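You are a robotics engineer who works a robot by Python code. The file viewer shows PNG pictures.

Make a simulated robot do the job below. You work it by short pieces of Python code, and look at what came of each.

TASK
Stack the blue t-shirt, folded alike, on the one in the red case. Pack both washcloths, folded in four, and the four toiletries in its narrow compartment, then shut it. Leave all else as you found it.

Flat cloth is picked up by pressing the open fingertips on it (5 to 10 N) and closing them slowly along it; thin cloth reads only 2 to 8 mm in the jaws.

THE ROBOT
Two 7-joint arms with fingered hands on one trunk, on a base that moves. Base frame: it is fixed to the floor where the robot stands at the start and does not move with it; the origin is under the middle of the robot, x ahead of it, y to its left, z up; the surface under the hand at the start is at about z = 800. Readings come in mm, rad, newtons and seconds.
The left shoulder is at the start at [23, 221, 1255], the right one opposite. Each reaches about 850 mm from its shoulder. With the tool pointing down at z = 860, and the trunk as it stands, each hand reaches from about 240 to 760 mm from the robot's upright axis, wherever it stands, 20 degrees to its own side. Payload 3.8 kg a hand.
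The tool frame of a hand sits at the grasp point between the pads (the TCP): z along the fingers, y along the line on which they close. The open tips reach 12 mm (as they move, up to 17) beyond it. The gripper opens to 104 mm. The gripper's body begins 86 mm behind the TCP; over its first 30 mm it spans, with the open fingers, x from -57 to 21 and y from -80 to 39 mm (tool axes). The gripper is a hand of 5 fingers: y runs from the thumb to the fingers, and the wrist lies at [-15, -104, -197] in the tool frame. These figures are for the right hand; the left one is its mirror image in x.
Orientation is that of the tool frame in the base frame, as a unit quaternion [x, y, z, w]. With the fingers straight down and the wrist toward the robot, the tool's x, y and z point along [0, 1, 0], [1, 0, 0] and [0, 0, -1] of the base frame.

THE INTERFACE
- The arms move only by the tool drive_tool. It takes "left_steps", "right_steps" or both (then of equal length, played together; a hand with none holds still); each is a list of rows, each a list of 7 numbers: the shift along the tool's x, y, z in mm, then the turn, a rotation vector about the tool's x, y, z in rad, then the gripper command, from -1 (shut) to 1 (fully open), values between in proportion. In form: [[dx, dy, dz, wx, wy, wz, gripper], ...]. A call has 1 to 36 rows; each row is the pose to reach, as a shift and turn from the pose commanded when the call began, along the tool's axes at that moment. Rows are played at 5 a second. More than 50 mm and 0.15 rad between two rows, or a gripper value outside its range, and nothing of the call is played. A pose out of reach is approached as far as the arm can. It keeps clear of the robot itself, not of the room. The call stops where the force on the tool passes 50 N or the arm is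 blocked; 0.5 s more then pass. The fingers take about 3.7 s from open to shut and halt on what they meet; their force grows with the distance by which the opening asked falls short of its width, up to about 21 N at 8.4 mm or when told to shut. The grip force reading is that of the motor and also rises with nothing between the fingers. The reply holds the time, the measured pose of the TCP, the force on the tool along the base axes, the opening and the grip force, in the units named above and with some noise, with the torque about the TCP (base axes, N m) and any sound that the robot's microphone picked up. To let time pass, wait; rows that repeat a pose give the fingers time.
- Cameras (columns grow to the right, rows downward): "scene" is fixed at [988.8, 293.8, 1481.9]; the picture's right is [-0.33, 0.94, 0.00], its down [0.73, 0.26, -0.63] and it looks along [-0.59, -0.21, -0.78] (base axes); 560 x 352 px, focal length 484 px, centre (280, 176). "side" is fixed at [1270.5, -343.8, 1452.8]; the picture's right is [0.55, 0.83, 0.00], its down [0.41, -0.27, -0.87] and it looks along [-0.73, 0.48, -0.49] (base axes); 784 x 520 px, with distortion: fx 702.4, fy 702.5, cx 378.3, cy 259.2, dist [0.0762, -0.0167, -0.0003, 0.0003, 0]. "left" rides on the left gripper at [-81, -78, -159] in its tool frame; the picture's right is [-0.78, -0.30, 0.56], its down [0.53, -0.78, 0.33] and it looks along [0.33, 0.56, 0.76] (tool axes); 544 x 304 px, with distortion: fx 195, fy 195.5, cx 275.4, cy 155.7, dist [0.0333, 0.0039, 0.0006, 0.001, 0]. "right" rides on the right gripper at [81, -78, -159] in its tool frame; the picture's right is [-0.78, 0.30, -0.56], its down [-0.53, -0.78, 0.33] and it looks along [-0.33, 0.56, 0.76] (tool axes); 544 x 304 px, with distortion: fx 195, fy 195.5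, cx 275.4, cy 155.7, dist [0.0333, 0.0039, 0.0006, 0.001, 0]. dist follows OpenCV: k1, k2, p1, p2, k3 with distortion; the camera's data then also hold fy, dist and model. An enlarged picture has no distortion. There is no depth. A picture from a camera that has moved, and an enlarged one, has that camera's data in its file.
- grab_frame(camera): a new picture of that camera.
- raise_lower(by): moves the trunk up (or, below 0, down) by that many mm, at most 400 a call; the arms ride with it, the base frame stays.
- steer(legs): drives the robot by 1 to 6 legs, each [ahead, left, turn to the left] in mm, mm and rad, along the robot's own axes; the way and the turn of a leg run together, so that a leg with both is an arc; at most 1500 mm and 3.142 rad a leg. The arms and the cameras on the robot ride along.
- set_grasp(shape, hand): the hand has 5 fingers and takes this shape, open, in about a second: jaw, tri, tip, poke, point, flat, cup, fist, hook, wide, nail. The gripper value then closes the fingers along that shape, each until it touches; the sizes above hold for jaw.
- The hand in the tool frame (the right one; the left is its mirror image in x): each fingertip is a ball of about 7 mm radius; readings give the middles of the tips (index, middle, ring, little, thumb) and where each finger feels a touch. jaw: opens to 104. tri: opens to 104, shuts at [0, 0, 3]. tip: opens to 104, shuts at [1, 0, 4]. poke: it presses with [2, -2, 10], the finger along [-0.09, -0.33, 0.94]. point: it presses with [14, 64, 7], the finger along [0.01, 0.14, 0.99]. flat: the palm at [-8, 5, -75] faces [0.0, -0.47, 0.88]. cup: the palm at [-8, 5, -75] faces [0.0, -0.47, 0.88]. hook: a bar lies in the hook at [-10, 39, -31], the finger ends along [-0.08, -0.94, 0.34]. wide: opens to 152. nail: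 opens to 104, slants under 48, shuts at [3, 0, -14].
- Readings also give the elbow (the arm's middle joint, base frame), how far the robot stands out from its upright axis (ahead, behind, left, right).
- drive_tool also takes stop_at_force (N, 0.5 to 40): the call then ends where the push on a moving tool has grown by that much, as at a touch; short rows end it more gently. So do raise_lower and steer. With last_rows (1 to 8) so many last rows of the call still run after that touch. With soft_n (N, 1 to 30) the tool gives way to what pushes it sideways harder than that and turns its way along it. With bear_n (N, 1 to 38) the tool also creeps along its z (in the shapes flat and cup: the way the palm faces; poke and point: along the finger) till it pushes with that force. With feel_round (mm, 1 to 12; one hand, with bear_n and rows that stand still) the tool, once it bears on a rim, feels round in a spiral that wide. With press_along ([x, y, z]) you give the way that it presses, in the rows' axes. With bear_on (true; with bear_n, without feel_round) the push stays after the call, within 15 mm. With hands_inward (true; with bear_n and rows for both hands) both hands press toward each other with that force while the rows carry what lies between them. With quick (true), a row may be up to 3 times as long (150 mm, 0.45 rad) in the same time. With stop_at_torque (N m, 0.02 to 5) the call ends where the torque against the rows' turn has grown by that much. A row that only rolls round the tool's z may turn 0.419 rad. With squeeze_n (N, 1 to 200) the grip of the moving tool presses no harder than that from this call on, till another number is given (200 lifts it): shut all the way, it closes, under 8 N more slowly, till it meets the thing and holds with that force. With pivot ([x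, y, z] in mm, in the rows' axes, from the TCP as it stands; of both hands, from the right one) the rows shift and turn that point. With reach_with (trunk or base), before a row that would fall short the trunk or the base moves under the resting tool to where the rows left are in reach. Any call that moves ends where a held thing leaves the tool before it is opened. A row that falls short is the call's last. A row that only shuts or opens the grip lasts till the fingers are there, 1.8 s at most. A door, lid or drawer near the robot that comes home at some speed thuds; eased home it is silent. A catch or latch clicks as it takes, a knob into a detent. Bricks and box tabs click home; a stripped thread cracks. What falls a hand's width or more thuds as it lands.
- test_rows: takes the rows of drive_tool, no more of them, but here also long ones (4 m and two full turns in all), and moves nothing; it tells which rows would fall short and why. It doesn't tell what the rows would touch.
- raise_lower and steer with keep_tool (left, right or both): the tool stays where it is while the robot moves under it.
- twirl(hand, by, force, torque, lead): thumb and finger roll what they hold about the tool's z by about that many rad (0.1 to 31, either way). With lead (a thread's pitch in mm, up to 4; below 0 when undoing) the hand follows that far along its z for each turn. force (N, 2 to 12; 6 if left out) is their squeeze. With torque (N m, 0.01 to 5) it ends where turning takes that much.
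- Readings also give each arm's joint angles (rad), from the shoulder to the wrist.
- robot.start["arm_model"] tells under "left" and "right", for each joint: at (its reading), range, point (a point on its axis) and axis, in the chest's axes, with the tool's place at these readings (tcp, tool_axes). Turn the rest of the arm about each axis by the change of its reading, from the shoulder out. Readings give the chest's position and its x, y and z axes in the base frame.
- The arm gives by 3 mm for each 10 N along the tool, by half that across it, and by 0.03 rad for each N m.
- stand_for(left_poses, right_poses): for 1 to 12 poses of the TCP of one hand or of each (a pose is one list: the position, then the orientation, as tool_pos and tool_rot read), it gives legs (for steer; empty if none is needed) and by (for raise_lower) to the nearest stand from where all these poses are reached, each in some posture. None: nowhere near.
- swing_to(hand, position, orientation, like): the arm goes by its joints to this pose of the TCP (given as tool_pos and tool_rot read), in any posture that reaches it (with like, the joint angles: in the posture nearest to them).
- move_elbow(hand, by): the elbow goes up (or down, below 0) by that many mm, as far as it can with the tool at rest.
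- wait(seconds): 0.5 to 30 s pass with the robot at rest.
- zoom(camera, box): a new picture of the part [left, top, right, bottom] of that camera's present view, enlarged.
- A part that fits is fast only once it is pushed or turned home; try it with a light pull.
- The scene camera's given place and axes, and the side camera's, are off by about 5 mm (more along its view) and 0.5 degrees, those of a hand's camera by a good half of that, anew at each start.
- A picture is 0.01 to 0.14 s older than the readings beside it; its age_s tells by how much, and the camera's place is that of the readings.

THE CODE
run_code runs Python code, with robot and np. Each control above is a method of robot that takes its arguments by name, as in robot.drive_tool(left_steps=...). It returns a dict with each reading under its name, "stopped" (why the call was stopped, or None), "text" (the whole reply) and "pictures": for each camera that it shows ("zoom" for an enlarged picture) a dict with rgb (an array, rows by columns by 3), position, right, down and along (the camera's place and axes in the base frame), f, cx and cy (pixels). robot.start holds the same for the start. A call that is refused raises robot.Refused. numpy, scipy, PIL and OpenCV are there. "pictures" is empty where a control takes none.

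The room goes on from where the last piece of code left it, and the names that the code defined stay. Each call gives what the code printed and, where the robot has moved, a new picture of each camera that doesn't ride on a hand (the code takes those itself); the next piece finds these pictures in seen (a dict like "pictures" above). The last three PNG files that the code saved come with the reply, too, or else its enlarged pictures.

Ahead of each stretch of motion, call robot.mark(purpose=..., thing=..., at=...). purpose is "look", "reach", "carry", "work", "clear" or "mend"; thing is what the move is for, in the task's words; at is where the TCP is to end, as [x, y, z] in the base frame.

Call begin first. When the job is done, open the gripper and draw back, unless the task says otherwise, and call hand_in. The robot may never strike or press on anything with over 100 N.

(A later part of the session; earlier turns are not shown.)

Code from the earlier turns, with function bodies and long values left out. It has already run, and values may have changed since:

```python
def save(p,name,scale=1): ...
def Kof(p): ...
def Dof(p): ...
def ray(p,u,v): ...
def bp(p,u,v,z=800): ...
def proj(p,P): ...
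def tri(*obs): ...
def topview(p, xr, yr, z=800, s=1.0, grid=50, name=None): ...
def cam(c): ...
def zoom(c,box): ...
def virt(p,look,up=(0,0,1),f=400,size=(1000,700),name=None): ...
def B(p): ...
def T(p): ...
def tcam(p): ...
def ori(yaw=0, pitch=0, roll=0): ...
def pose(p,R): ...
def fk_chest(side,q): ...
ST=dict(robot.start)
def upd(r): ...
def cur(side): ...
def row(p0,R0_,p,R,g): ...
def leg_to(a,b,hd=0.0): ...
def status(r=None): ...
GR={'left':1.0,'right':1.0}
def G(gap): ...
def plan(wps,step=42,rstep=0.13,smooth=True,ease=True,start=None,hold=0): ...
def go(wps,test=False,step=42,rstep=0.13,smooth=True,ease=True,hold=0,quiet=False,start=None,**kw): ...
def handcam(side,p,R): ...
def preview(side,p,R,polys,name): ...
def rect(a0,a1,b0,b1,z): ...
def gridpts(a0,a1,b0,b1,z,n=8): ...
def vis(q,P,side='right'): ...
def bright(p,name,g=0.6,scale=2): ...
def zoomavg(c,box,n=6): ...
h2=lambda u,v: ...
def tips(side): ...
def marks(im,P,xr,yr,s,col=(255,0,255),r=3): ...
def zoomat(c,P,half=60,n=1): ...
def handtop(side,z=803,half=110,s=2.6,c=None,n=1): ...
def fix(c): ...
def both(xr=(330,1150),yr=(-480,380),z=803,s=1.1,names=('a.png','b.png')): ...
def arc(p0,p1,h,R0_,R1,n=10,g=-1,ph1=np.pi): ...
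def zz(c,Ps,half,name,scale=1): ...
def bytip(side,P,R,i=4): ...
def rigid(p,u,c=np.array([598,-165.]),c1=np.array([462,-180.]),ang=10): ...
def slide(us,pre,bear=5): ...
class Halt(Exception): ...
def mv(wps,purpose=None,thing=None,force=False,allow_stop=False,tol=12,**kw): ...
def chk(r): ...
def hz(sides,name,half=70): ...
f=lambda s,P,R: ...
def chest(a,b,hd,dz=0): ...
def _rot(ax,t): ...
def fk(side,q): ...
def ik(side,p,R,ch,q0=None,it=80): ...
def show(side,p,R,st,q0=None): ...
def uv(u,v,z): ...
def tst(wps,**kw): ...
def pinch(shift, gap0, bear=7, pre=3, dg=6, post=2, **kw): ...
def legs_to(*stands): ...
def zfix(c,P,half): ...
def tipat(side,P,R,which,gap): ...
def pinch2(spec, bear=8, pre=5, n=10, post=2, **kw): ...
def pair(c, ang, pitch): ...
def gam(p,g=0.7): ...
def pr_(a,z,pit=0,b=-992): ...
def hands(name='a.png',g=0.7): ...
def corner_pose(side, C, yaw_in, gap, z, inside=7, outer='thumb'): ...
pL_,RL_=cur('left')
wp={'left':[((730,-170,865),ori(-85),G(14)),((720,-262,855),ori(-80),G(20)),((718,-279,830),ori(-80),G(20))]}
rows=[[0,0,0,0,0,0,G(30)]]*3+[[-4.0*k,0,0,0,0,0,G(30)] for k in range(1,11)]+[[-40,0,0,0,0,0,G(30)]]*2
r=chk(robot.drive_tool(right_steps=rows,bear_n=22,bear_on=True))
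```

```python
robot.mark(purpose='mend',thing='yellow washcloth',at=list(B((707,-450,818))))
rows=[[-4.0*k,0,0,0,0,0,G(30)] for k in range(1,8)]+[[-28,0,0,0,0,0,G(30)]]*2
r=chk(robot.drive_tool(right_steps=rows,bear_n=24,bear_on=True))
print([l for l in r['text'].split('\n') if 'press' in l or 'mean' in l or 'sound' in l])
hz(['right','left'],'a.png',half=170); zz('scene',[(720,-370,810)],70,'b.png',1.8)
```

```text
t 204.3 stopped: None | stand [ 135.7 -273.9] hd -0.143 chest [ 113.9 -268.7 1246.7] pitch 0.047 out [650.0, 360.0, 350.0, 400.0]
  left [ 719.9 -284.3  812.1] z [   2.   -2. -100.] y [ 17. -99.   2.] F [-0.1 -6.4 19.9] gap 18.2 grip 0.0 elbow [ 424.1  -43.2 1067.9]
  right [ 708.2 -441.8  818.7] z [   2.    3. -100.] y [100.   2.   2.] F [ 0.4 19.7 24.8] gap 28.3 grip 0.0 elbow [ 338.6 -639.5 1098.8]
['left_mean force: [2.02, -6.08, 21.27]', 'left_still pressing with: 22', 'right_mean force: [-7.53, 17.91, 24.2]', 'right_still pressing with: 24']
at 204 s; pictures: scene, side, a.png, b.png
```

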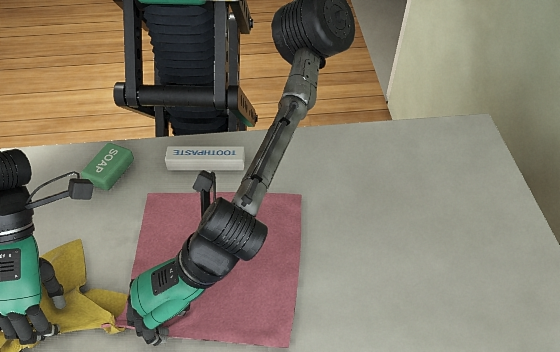

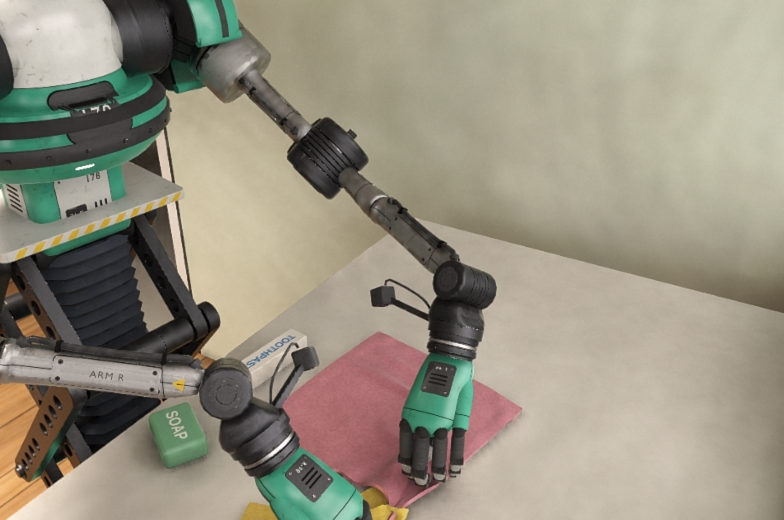

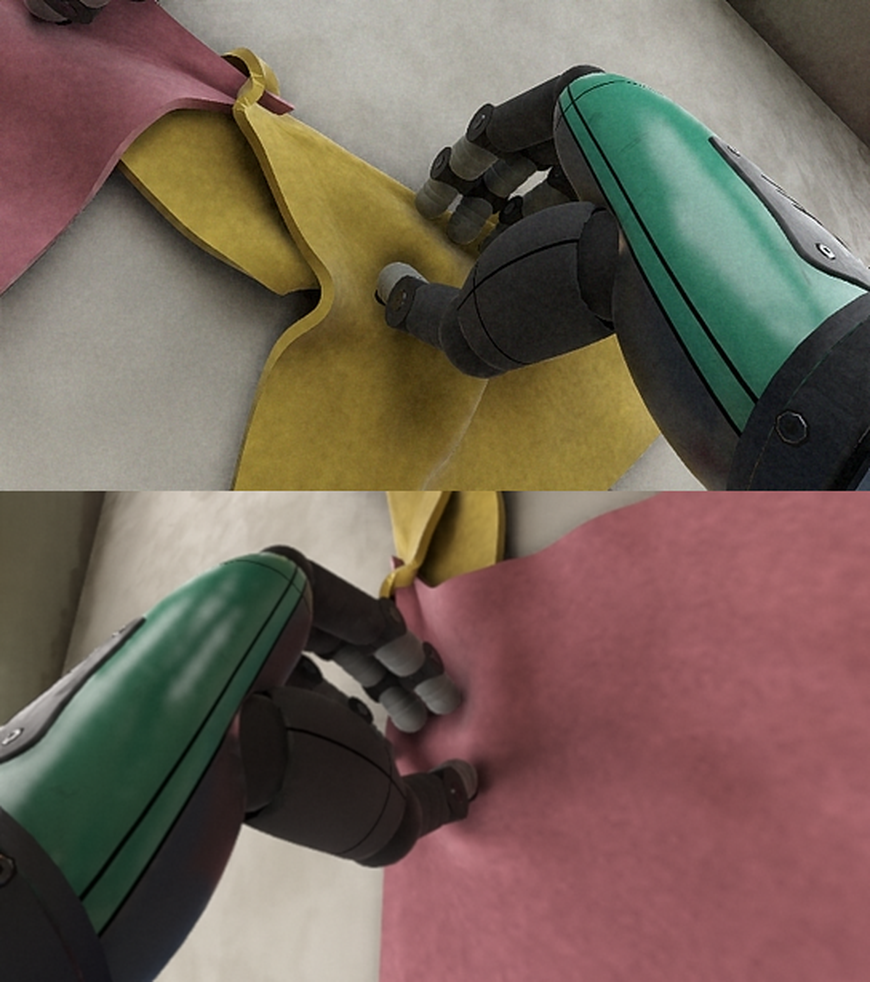

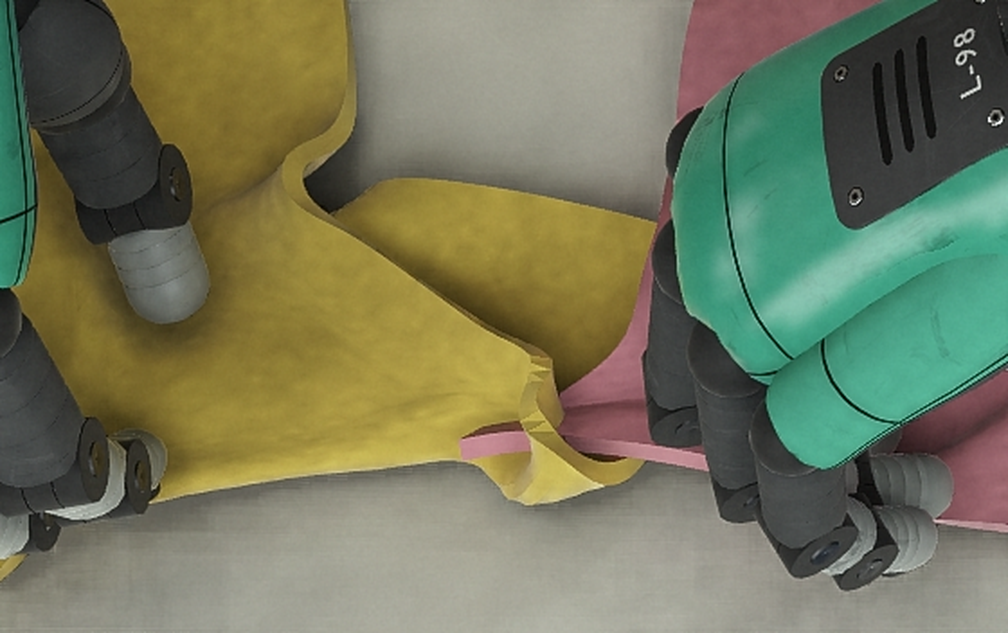

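```python
robot.mark(purpose='mend',thing='yellow washcloth',at=list(B((707,-475,818))))
rows=[[0,0,0,0,0,0,G(30)]]*2+[[-5.0*k,0,0,0,0,0,G(30)] for k in range(1,8)]+[[-35,0,0,0,0,0,G(30)]]*2
r=chk(robot.drive_tool(right_steps=rows,bear_n=29,bear_on=True))
print([l for l in r['text'].split('\n') if 'press' in l or 'mean' in l or 'sound' in l])
hz(['right','left'],'a.png',half=170); zz('scene',[(720,-390,810)],70,'b.png',1.8)
```

```text
t 206.7 stopped: None | stand [ 135.7 -273.9] hd -0.143 chest [ 113.3 -268.5 1246.8] pitch 0.046 out [660.0, 360.0, 350.0, 420.0]
  left [ 718.  -288.6  812.2] z [   2.   -4. -100.] y [ 17. -99.   4.] F [ -1.5 -14.3  21.1] gap 19.4 grip 0.6 elbow [ 423.2  -45.1 1067.1]
  right [ 708.9 -471.9  817.2] z [   3.    3. -100.] y [100.   3.   3.] F [ 1.4 26.4 27.6] gap 28.1 grip 1.0 elbow [ 328.6 -653.6 1101.9]
['left_mean force: [4.57, -13.56, 21.1]', 'left_still pressing with: 22', 'right_mean force: [-9.67, 24.74, 27.44]', 'right_still pressing with: 29']
at 207 s; pictures: scene, side, a.png, b.png
```

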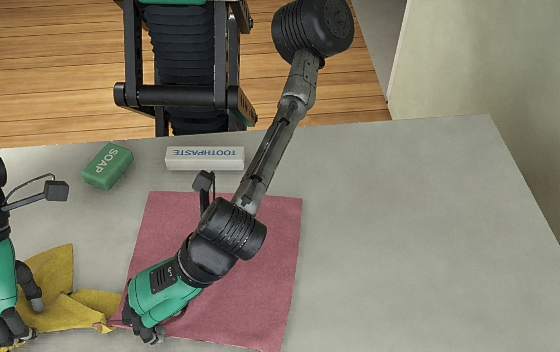

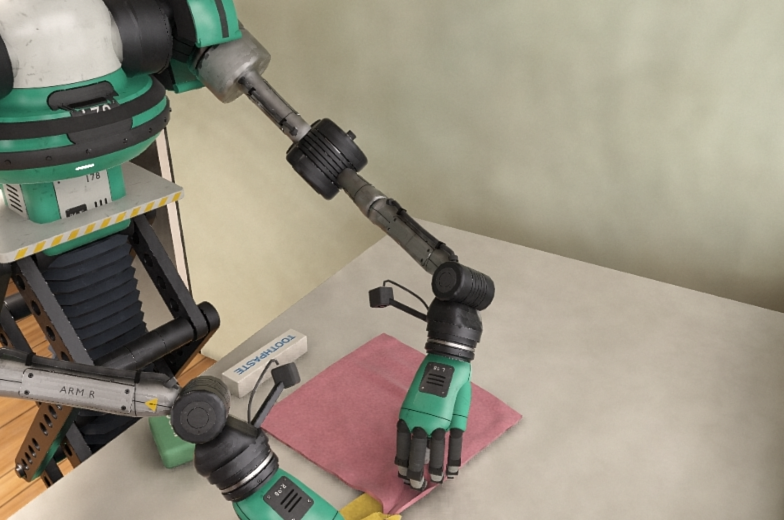

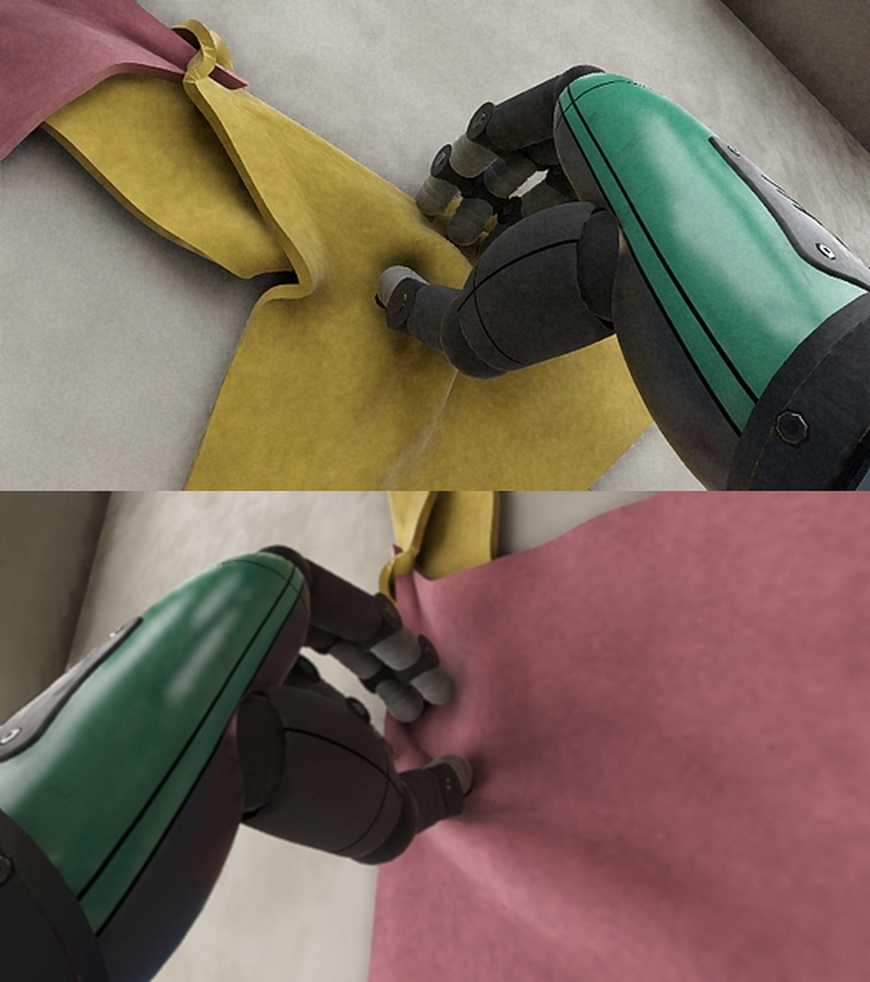

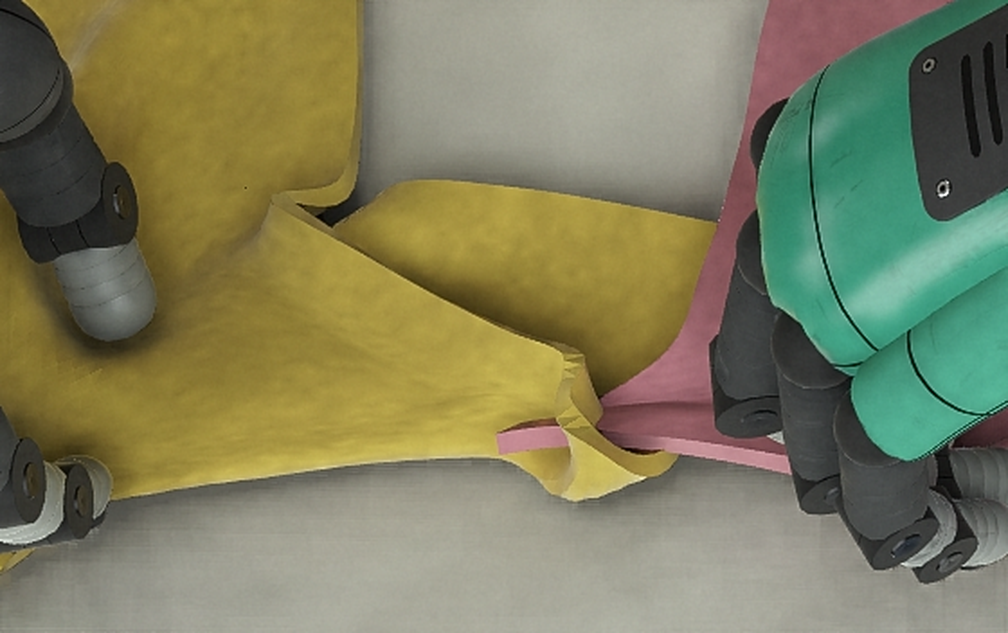

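```python
status()
import inspect
both((380,860),(-700,0),802,2)
```

```text
t 206.7 stopped: None | stand [ 135.7 -273.9] hd -0.143 chest [ 113.3 -268.5 1246.8] pitch 0.046 out [660.0, 360.0, 350.0, 420.0]
  left [ 718.  -288.6  812.2] z [   2.   -4. -100.] y [ 17. -99.   4.] F [ -1.5 -14.3  21.1] gap 19.4 grip 0.6 elbow [ 423.2  -45.1 1067.1]
  right [ 708.9 -471.9  817.2] z [   3.    3. -100.] y [100.   3.   3.] F [ 1.4 26.4 27.6] gap 28.1 grip 1.0 elbow [ 328.6 -653.6 1101.9]
at 207 s; pictures: a.png, b.png
```

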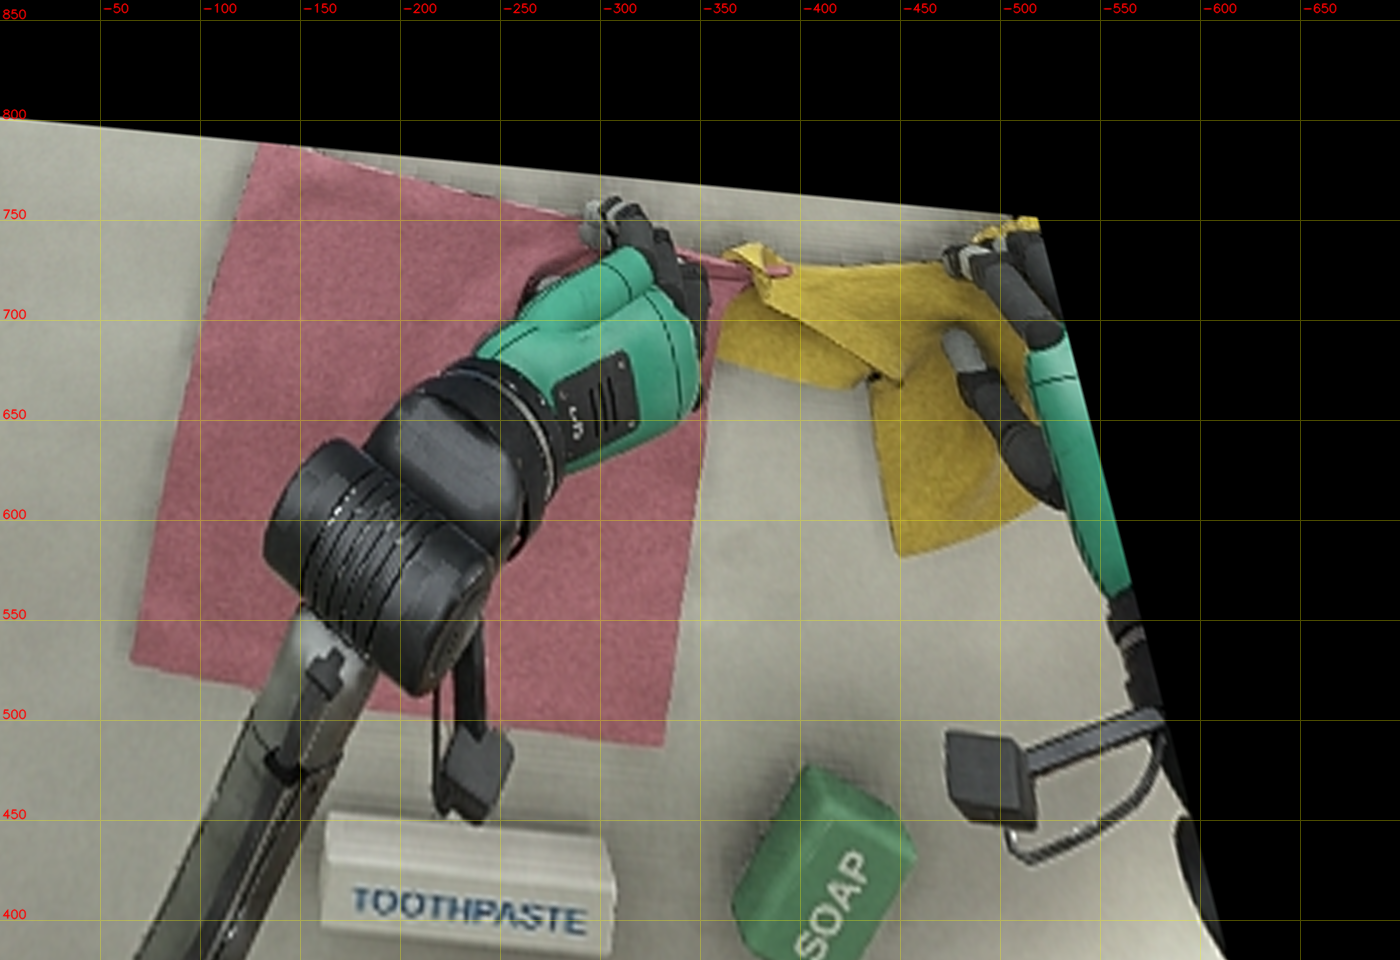

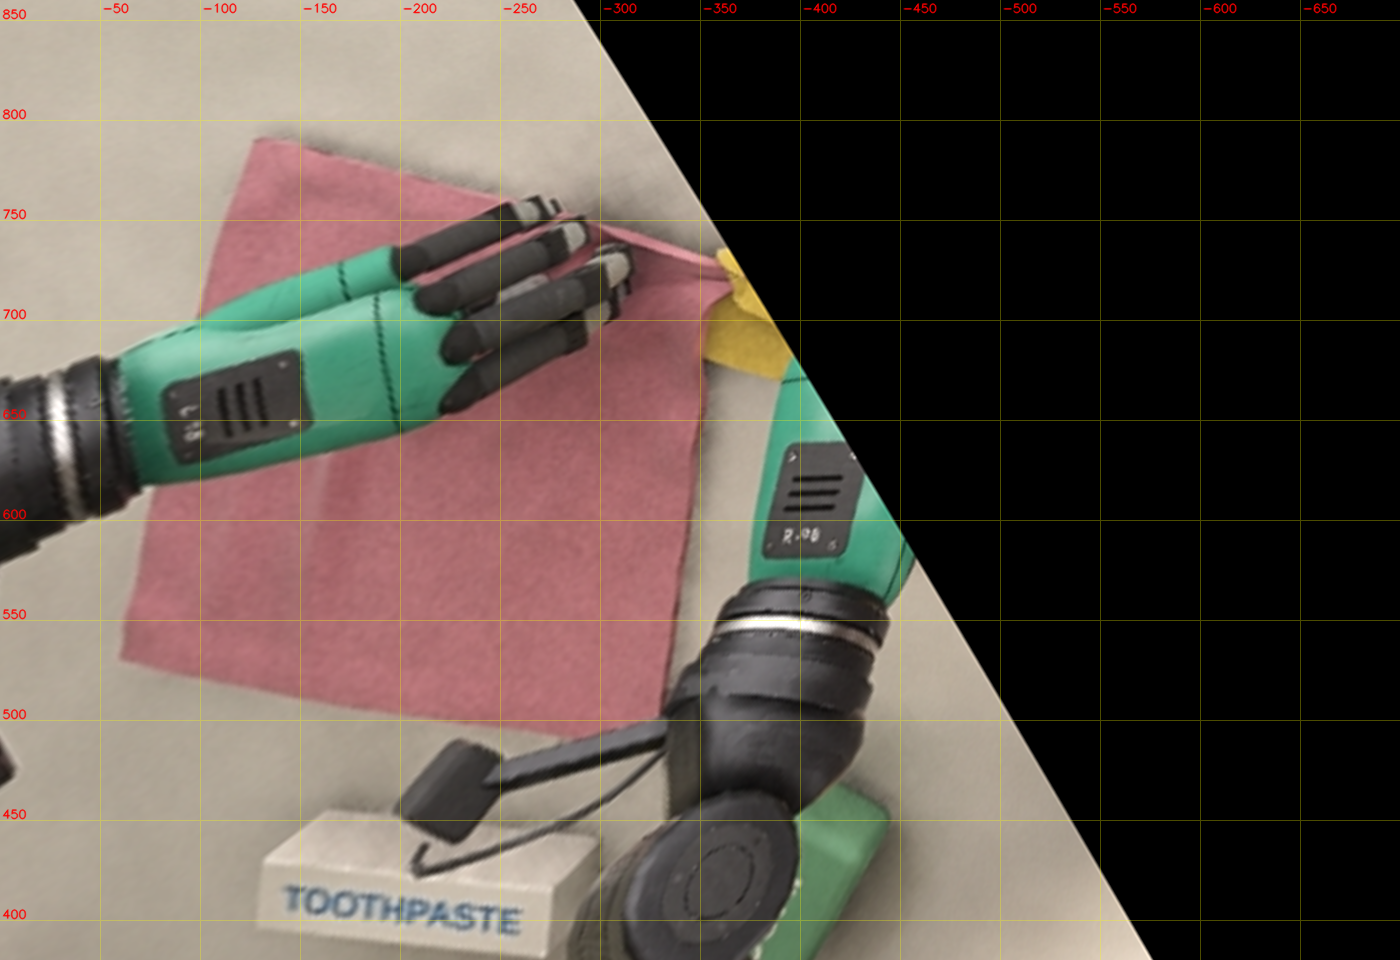

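```python
zz('scene',[(722,-372,808)],16,'a.png',scale=2)
zz('right',[(722,-372,808)],40,'b.png',scale=2)
zz('left',[(722,-372,808)],40,'c.png',scale=2)
```

```text
<lambda> (u, v)
at 207 s; pictures: a.png, b.png, c.png
```

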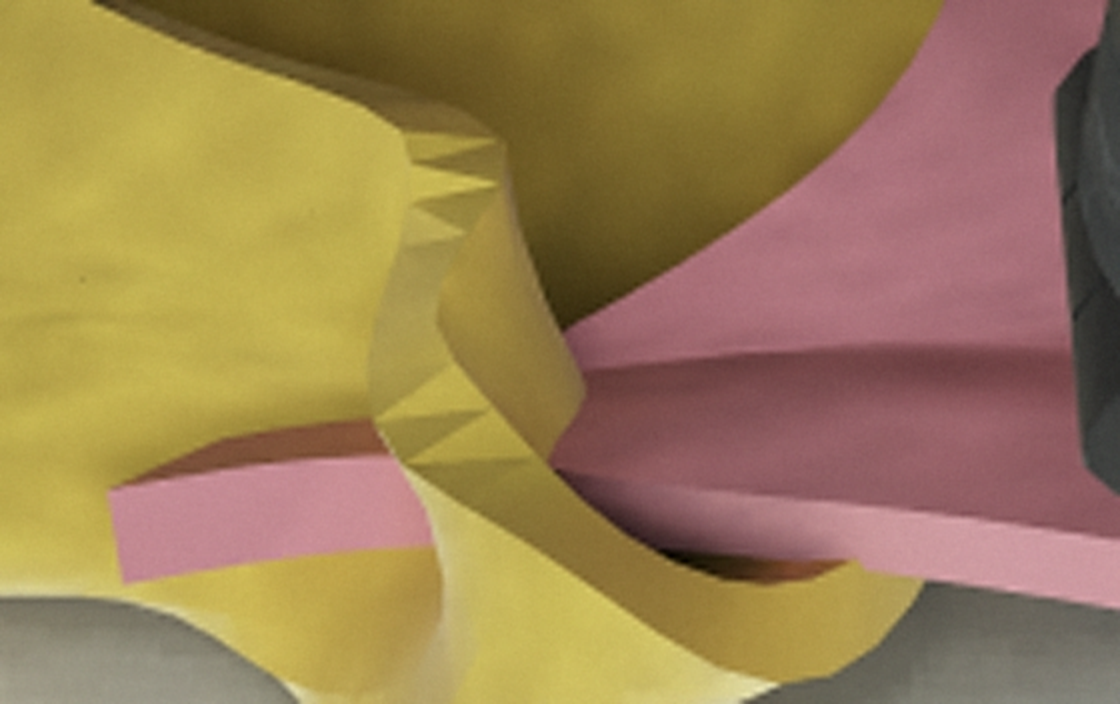

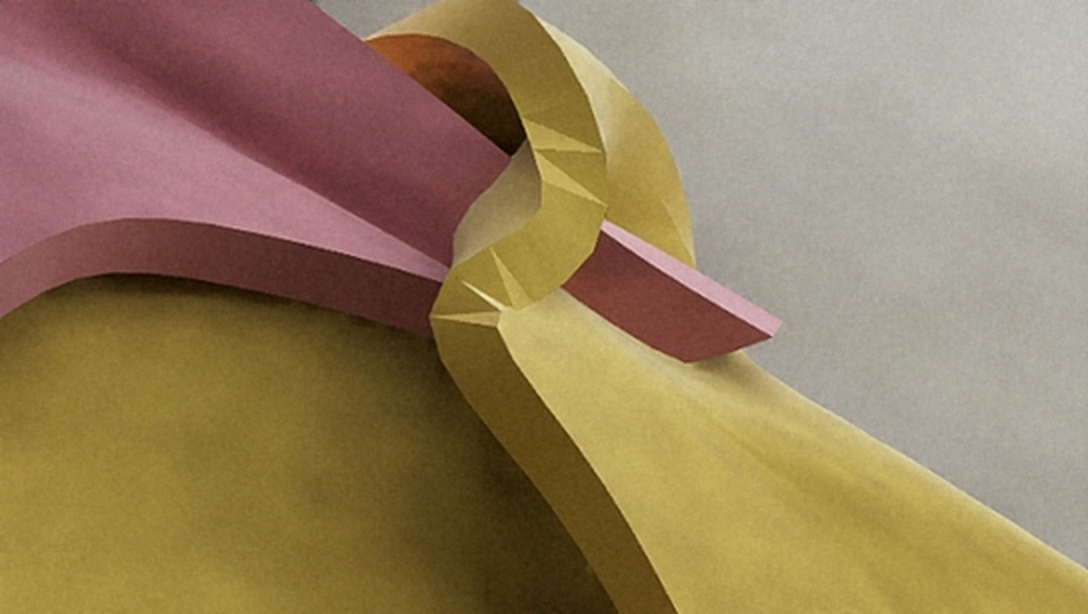

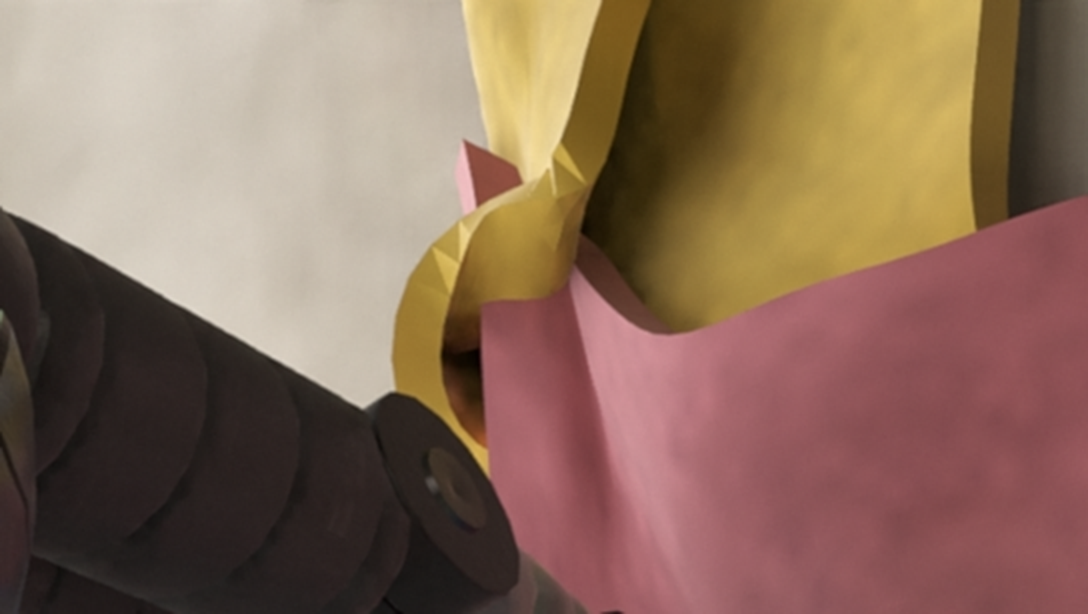

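```python
r=robot.wait(seconds=8); upd(r); status()
zz('scene',[(722,-372,808)],16,'a.png',scale=2)
zz('right',[(722,-372,808)],40,'b.png',scale=2)
```

```text
t 214.7 stopped: None | stand [ 135.7 -273.9] hd -0.143 chest [ 113.2 -268.5 1246.7] pitch 0.046 out [660.0, 360.0, 350.0, 420.0]
  left [ 717.9 -288.6  812.2] z [   2.   -4. -100.] y [ 17. -99.   4.] F [ -1.5 -14.   21.1] gap 19.4 grip 0.6 elbow [ 423.2  -45.1 1067.1]
  right [ 708.9 -471.9  817.2] z [   3.    3. -100.] y [100.   3.   3.] F [ 1.4 26.6 27.8] gap 28.1 grip 0.9 elbow [ 329.4 -654.2 1101.9]
at 215 s; pictures: scene, side, a.png, b.png
```

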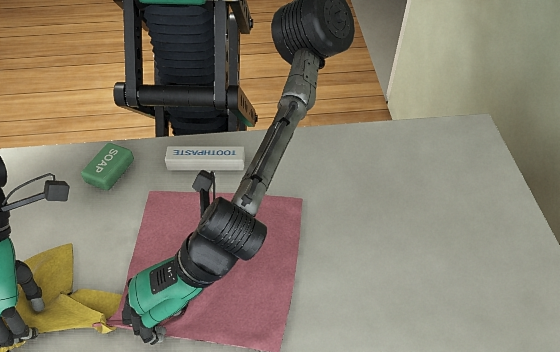

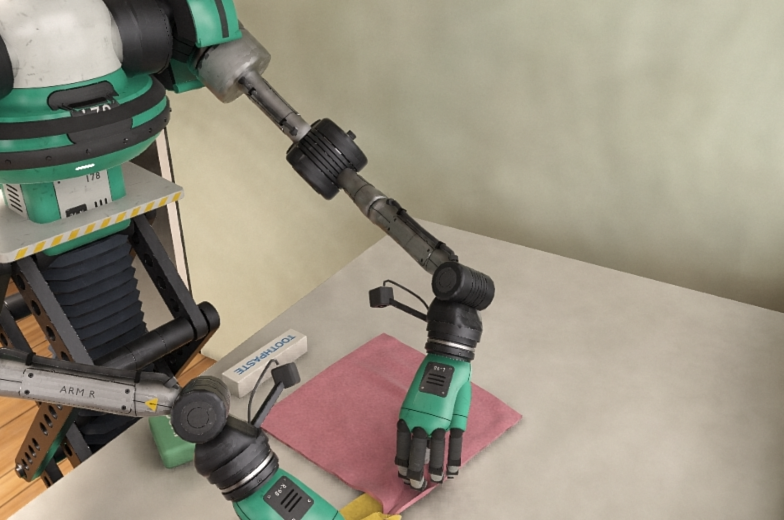

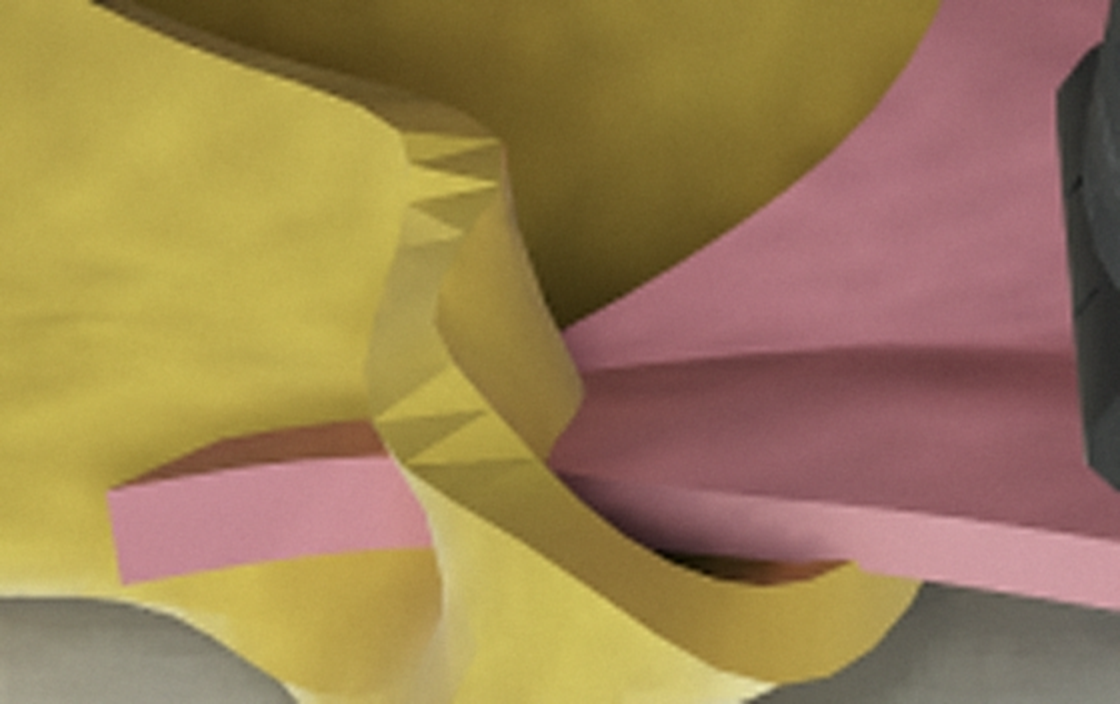

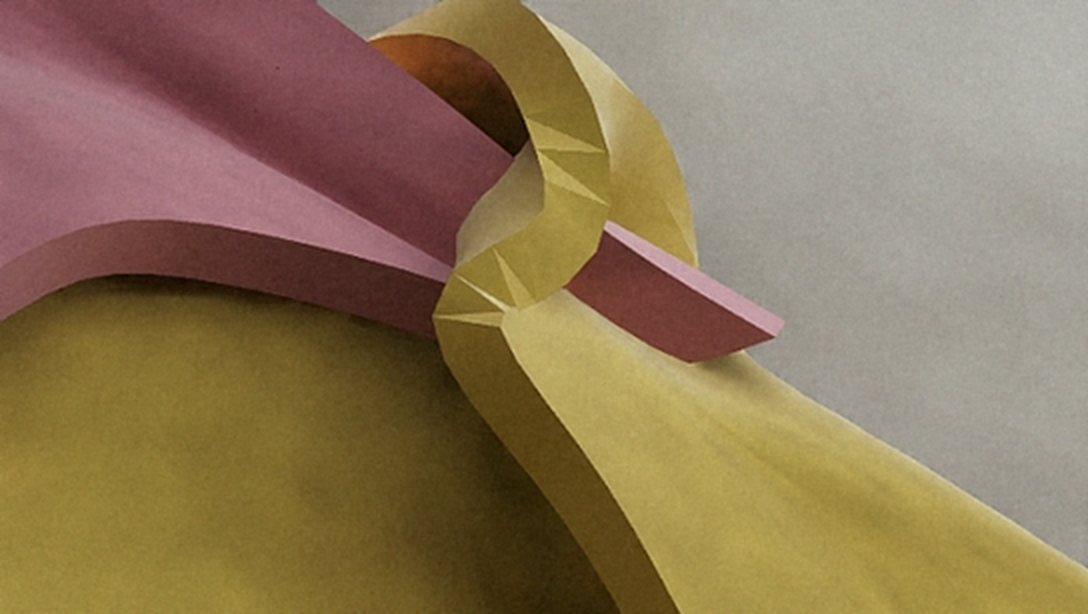

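```python
print(ST['text'][:2500] if 'text' in ST else ST.keys())
from PIL import Image
s=robot.start['pictures']
print(s.keys())
im=Image.fromarray(s['scene']['rgb']).crop((0,180,280,352)).resize((1120,688),Image.BICUBIC); im.save('a.png')
zz('left',[(712,-320,808)],60,'b.png',scale=2)
zz('right',[(712,-330,808)],70,'c.png',scale=2)
print(tips('left'),tips('right'))
```

```text
time: 214.7
left_tool_pos: [772.7, 39.8, 812.2]
left_tool_rot: [0.955, 0.296, 0.011, 0.017]
left_wrist_force: [4.5, -13.3, 21.1]
left_mean force: [4.45, -13.42, 21.09]
left_still pressing with: 22
left_wrist_torque: [-0.43, -0.3, -0.18]
left_finger_gap: 19.4
left_gripper_force: 0.6
left_shape: jaw
left_fingertips: [[-5.5, 20.7, 5.3], [10.8, 22.9, 4.4], [27.4, 9.2, -0.1], [41.8, 11.1, -11.8], [0.7, -14.4, 1.0]]
left_joint angles: [0.885, 0.23, -0.75, 0.824, 1.272, -1.072, -1.114]
left_elbow: [403.0, 136.9, 1067.1]
right_tool_pos: [841.6, -130.3, 817.2]
right_tool_rot: [0.527, 0.85, 0.021, -0.004]
right_wrist_force: [-9.9, 24.7, 27.8]
right_mean force: [-9.99, 24.69, 27.74]
right_still pressing with: 29
right_wrist_torque: [0.24, -0.22, 0.27]
right_finger_gap: 28.1
right_gripper_force: 0.9
right_shape: jaw
right_fingertips: [[6.6, 20.3, 3.6], [-9.1, 16.0, 1.1], [-26.1, 14.1, 0.5], [-42.5, 16.7, -12.6], [6.9, -18.5, 1.7]]
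right_joint angles: [1.026, 0.55, -1.365, 1.286, 0.648, -0.775, 0.829]
right_elbow: [573.8, -455.2, 1101.9]
trunk travel left (down, up): [-318.0, 139.0]
robot x, y, heading: [238.2, -191.5, 0.291]
stands out: [660.0, 360.0, 350.0, 420.0]
chest position: [215.6, -196.1, 1246.7]
chest axes: [[0.9569, 0.2868, -0.0464], [-0.2872, 0.9579, -0.0021], [0.0438, 0.0153, 0.9989]]
stops so far: 1, the hardest at 54 N
dict_keys(['scene', 'right', 'left', 'side'])
[[ 716.  -310.1  807.7]
 [ 732.4 -309.5  808.8]
 [ 746.4 -293.1  813. ]
 [ 760.7 -292.1  824.9]
 [ 716.2 -274.3  810.6]] [[ 729.1 -464.7  814.4]
 [ 725.2 -480.5  816.3]
 [ 723.7 -497.6  816.4]
 [ 726.4 -514.3  829.1]
 [ 690.3 -465.5  815.1]]
at 215 s; pictures: a.png, b.png, c.png
```

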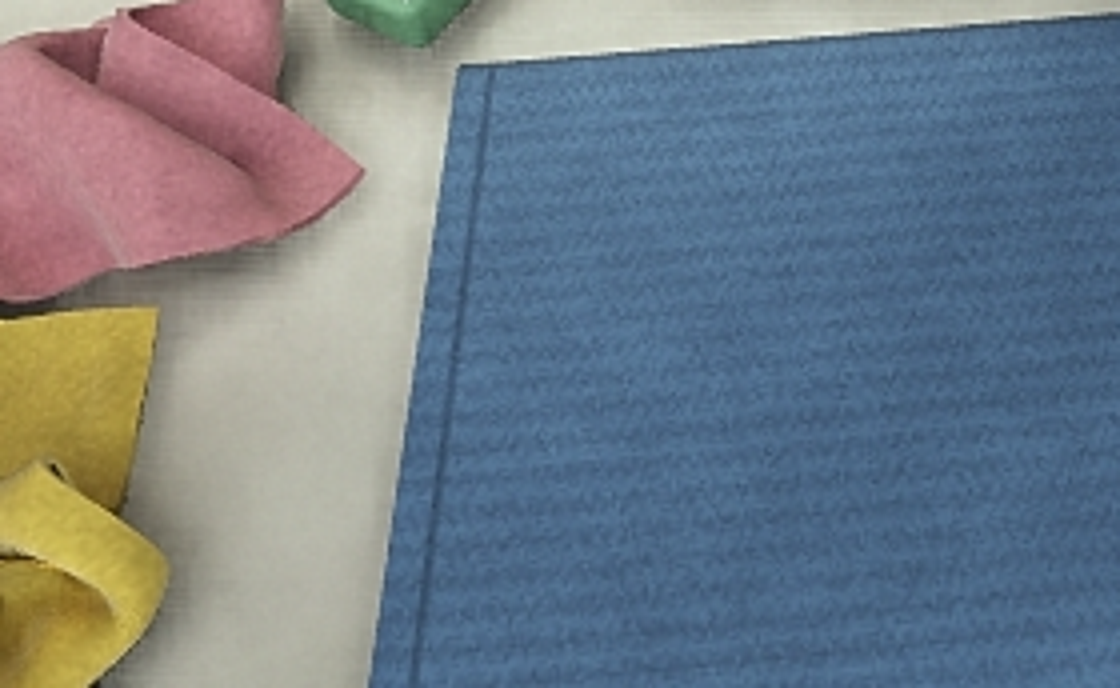

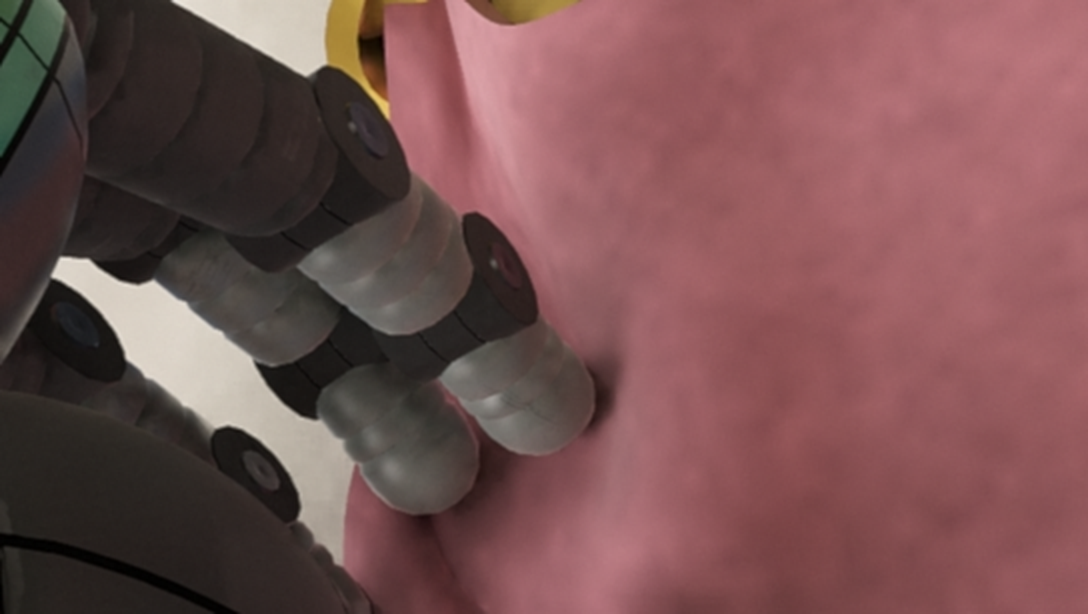

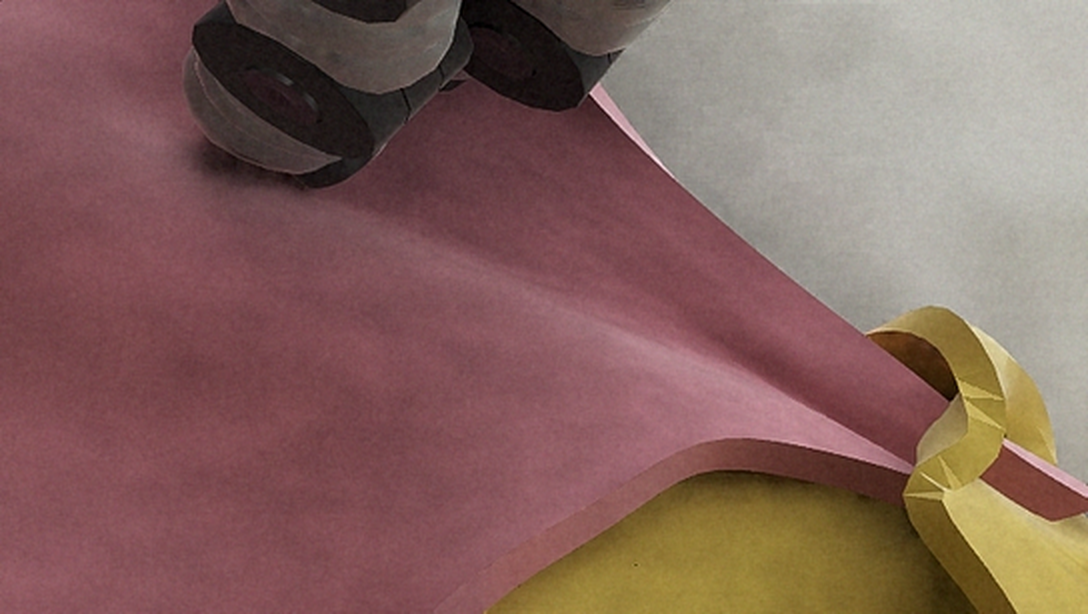

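```python
pl,Rl=cur('left'); pr,Rr=cur('right')
print(GR)
mv({'right':[((709,-452,820),ori(0,0,0),G(30)),((705,-450,850),ori(0,0,0),G(34)),((680,-480,930),ori(0,0,0),G(40))],
    'left':[((718,-289,813),ori(-80,0,0),G(20)),((718,-287,835),ori(-80,0,0),G(24)),((700,-265,900),ori(-70,0,0),G(30))]},'mend','washcloths',step=12,allow_stop=True)
status()
both((380,860),(-700,0),802,2)
handtop('right',803,200,2.6,c=(680,-470))
```

```text
{'left': -0.6153846153846154, 'right': -0.42307692307692313}
t 218.3 stopped: None | stand [ 135.7 -273.9] hd -0.143 chest [ 119.7 -271.9 1246.3] pitch 0.053 out [640.0, 360.0, 410.0, 470.0]
  left [ 702.2 -259.7  885. ] z [  -2.    3. -100.] y [ 34. -94.  -4.] F [ 0.5 -0.  -0.4] gap 30.0 grip 0.1 elbow [ 410.3   17.4 1065. ]
  right [ 681.5 -498.8  908.7] z [  -4.   -3. -100.] y [100.  -3.  -3.] F [-0.1 -0.3 -0.5] gap 36.3 grip 0.0 elbow [ 316.1 -695.2 1139. ]
  >> ["left joints allow a turn about the tool's z of: [0.873, -2.793]", "right joints allow a turn about the tool's z of: [1.92, -1.745]", 'stops so far: 1, the hardest at 54 N']
t 218.3 stopped: None | stand [ 135.7 -273.9] hd -0.143 chest [ 119.7 -271.9 1246.3] pitch 0.053 out [640.0, 360.0, 410.0, 470.0]
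  left [ 702.2 -259.7  885. ] z [  -2.    3. -100.] y [ 34. -94.  -4.] F [ 0.5 -0.  -0.4] gap 30.0 grip 0.1 elbow [ 410.3   17.4 1065. ]
  right [ 681.5 -498.8  908.7] z [  -4.   -3. -100.] y [100.  -3.  -3.] F [-0.1 -0.3 -0.5] gap 36.3 grip 0.0 elbow [ 316.1 -695.2 1139. ]
at 218 s; pictures: scene, side, a.png, b.png
```

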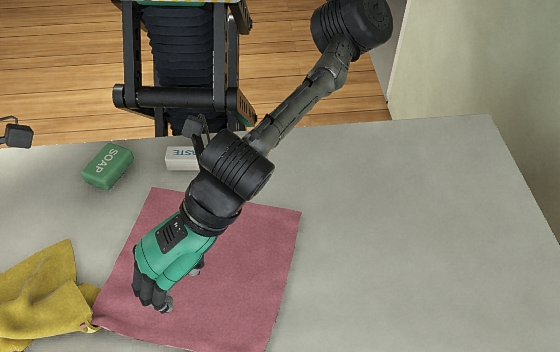

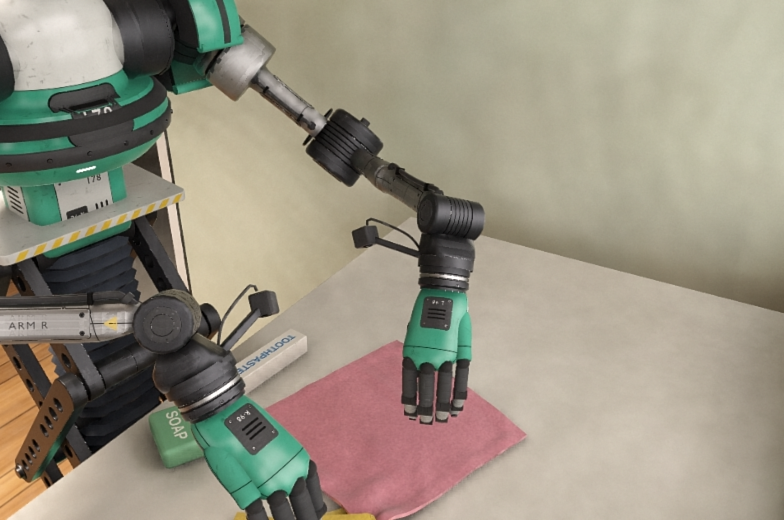

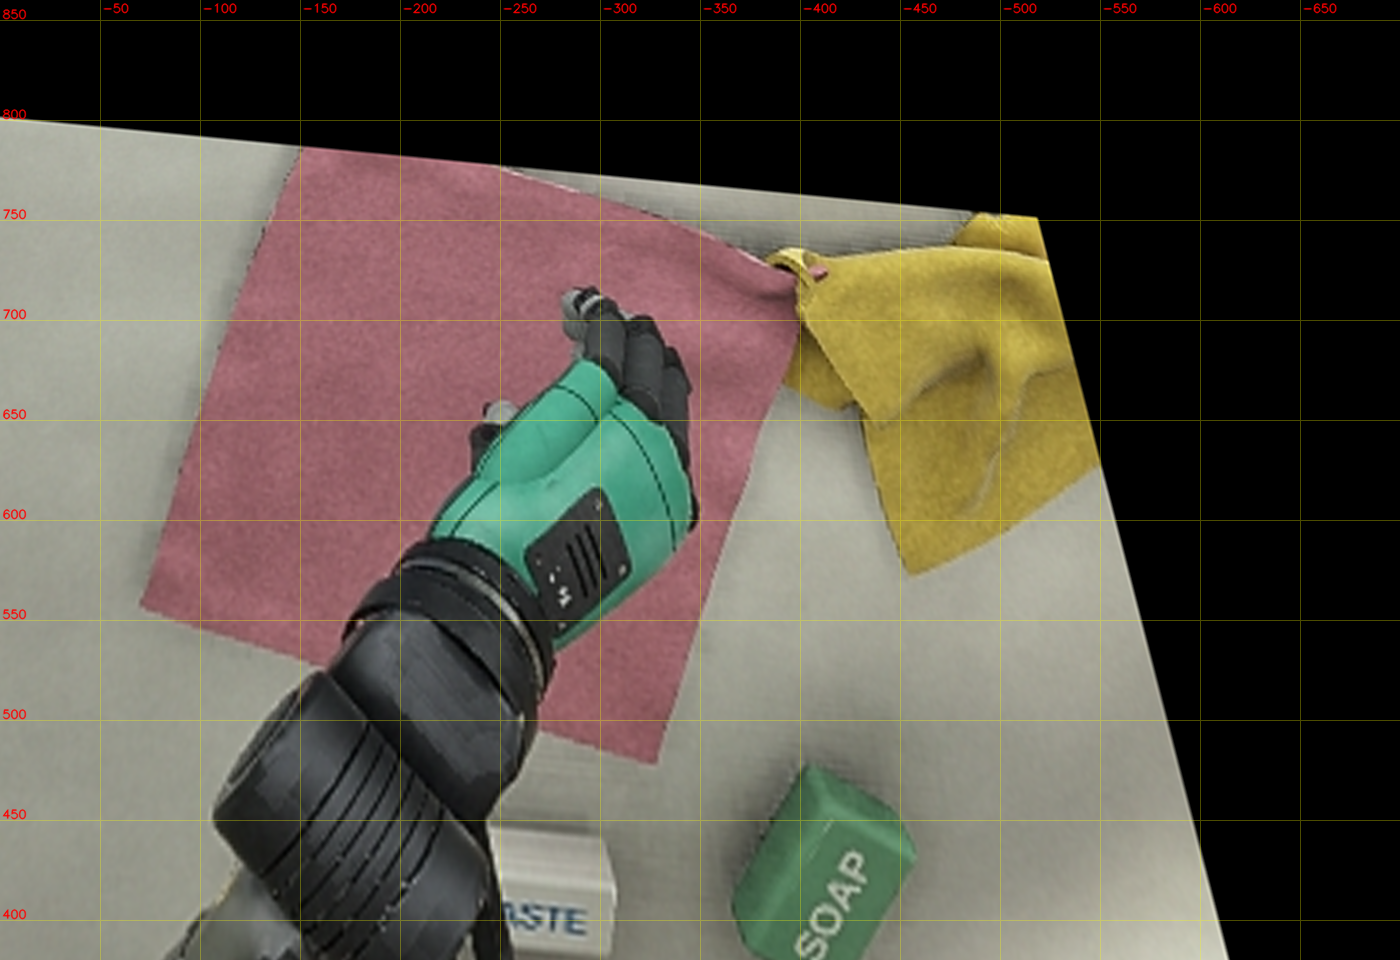

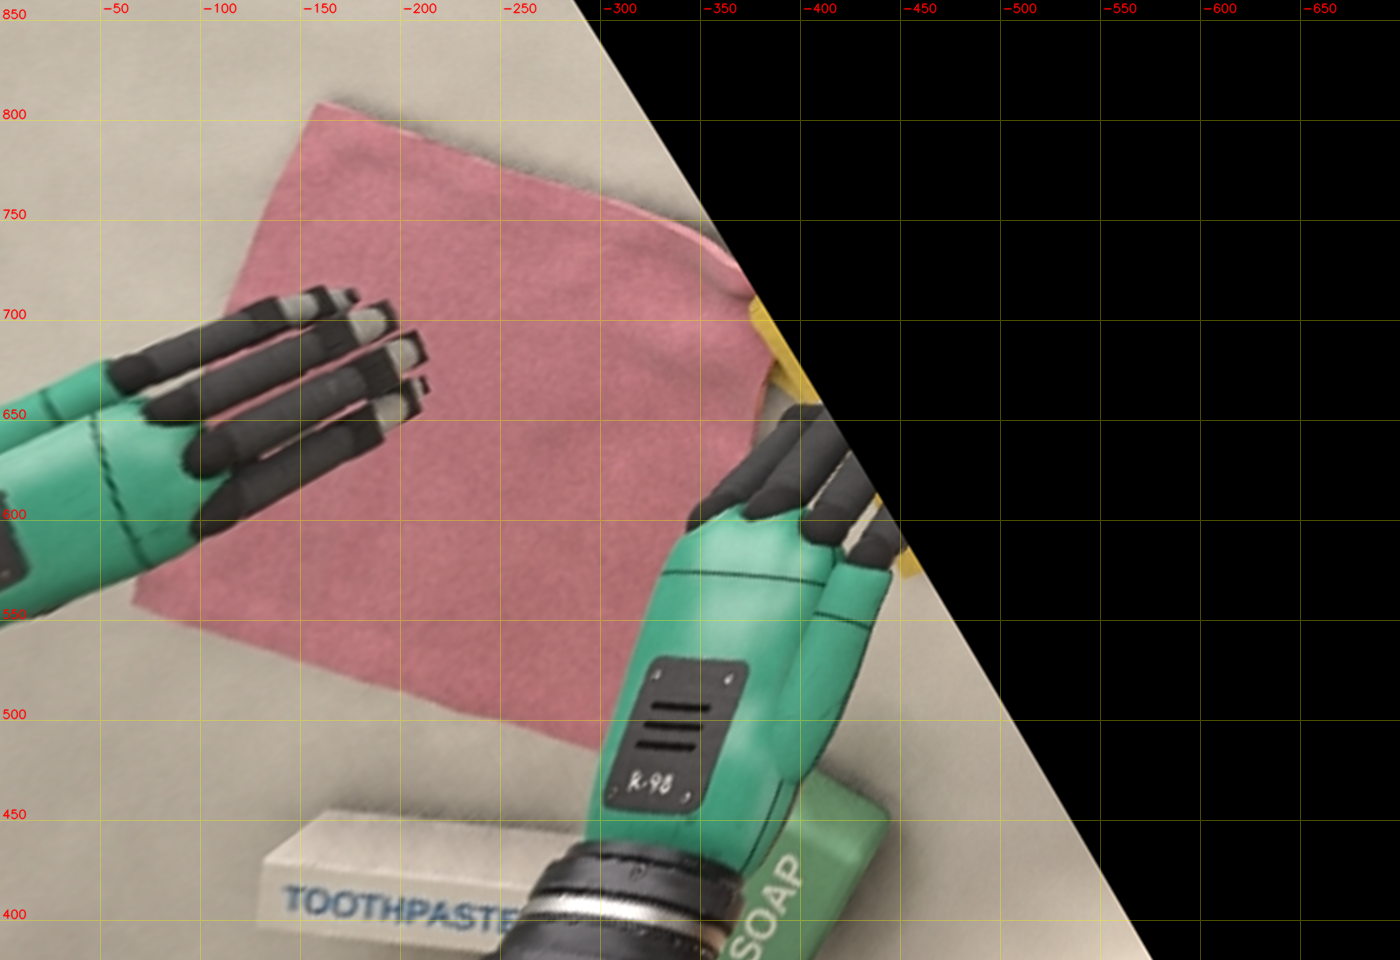

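```python
pR=cam('right'); pL=cam('left')
topview(tcam(pR) if 'table' not in pR else pR,(520,900),(-720,-280),805,2.6,name='a.png') if False else None
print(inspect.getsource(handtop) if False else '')
im=handtop('right',805,210,2.6,c=(690,-500))
print(type(im))
```

```text
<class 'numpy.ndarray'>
at 218 s; pictures: 517_zoom.png
```

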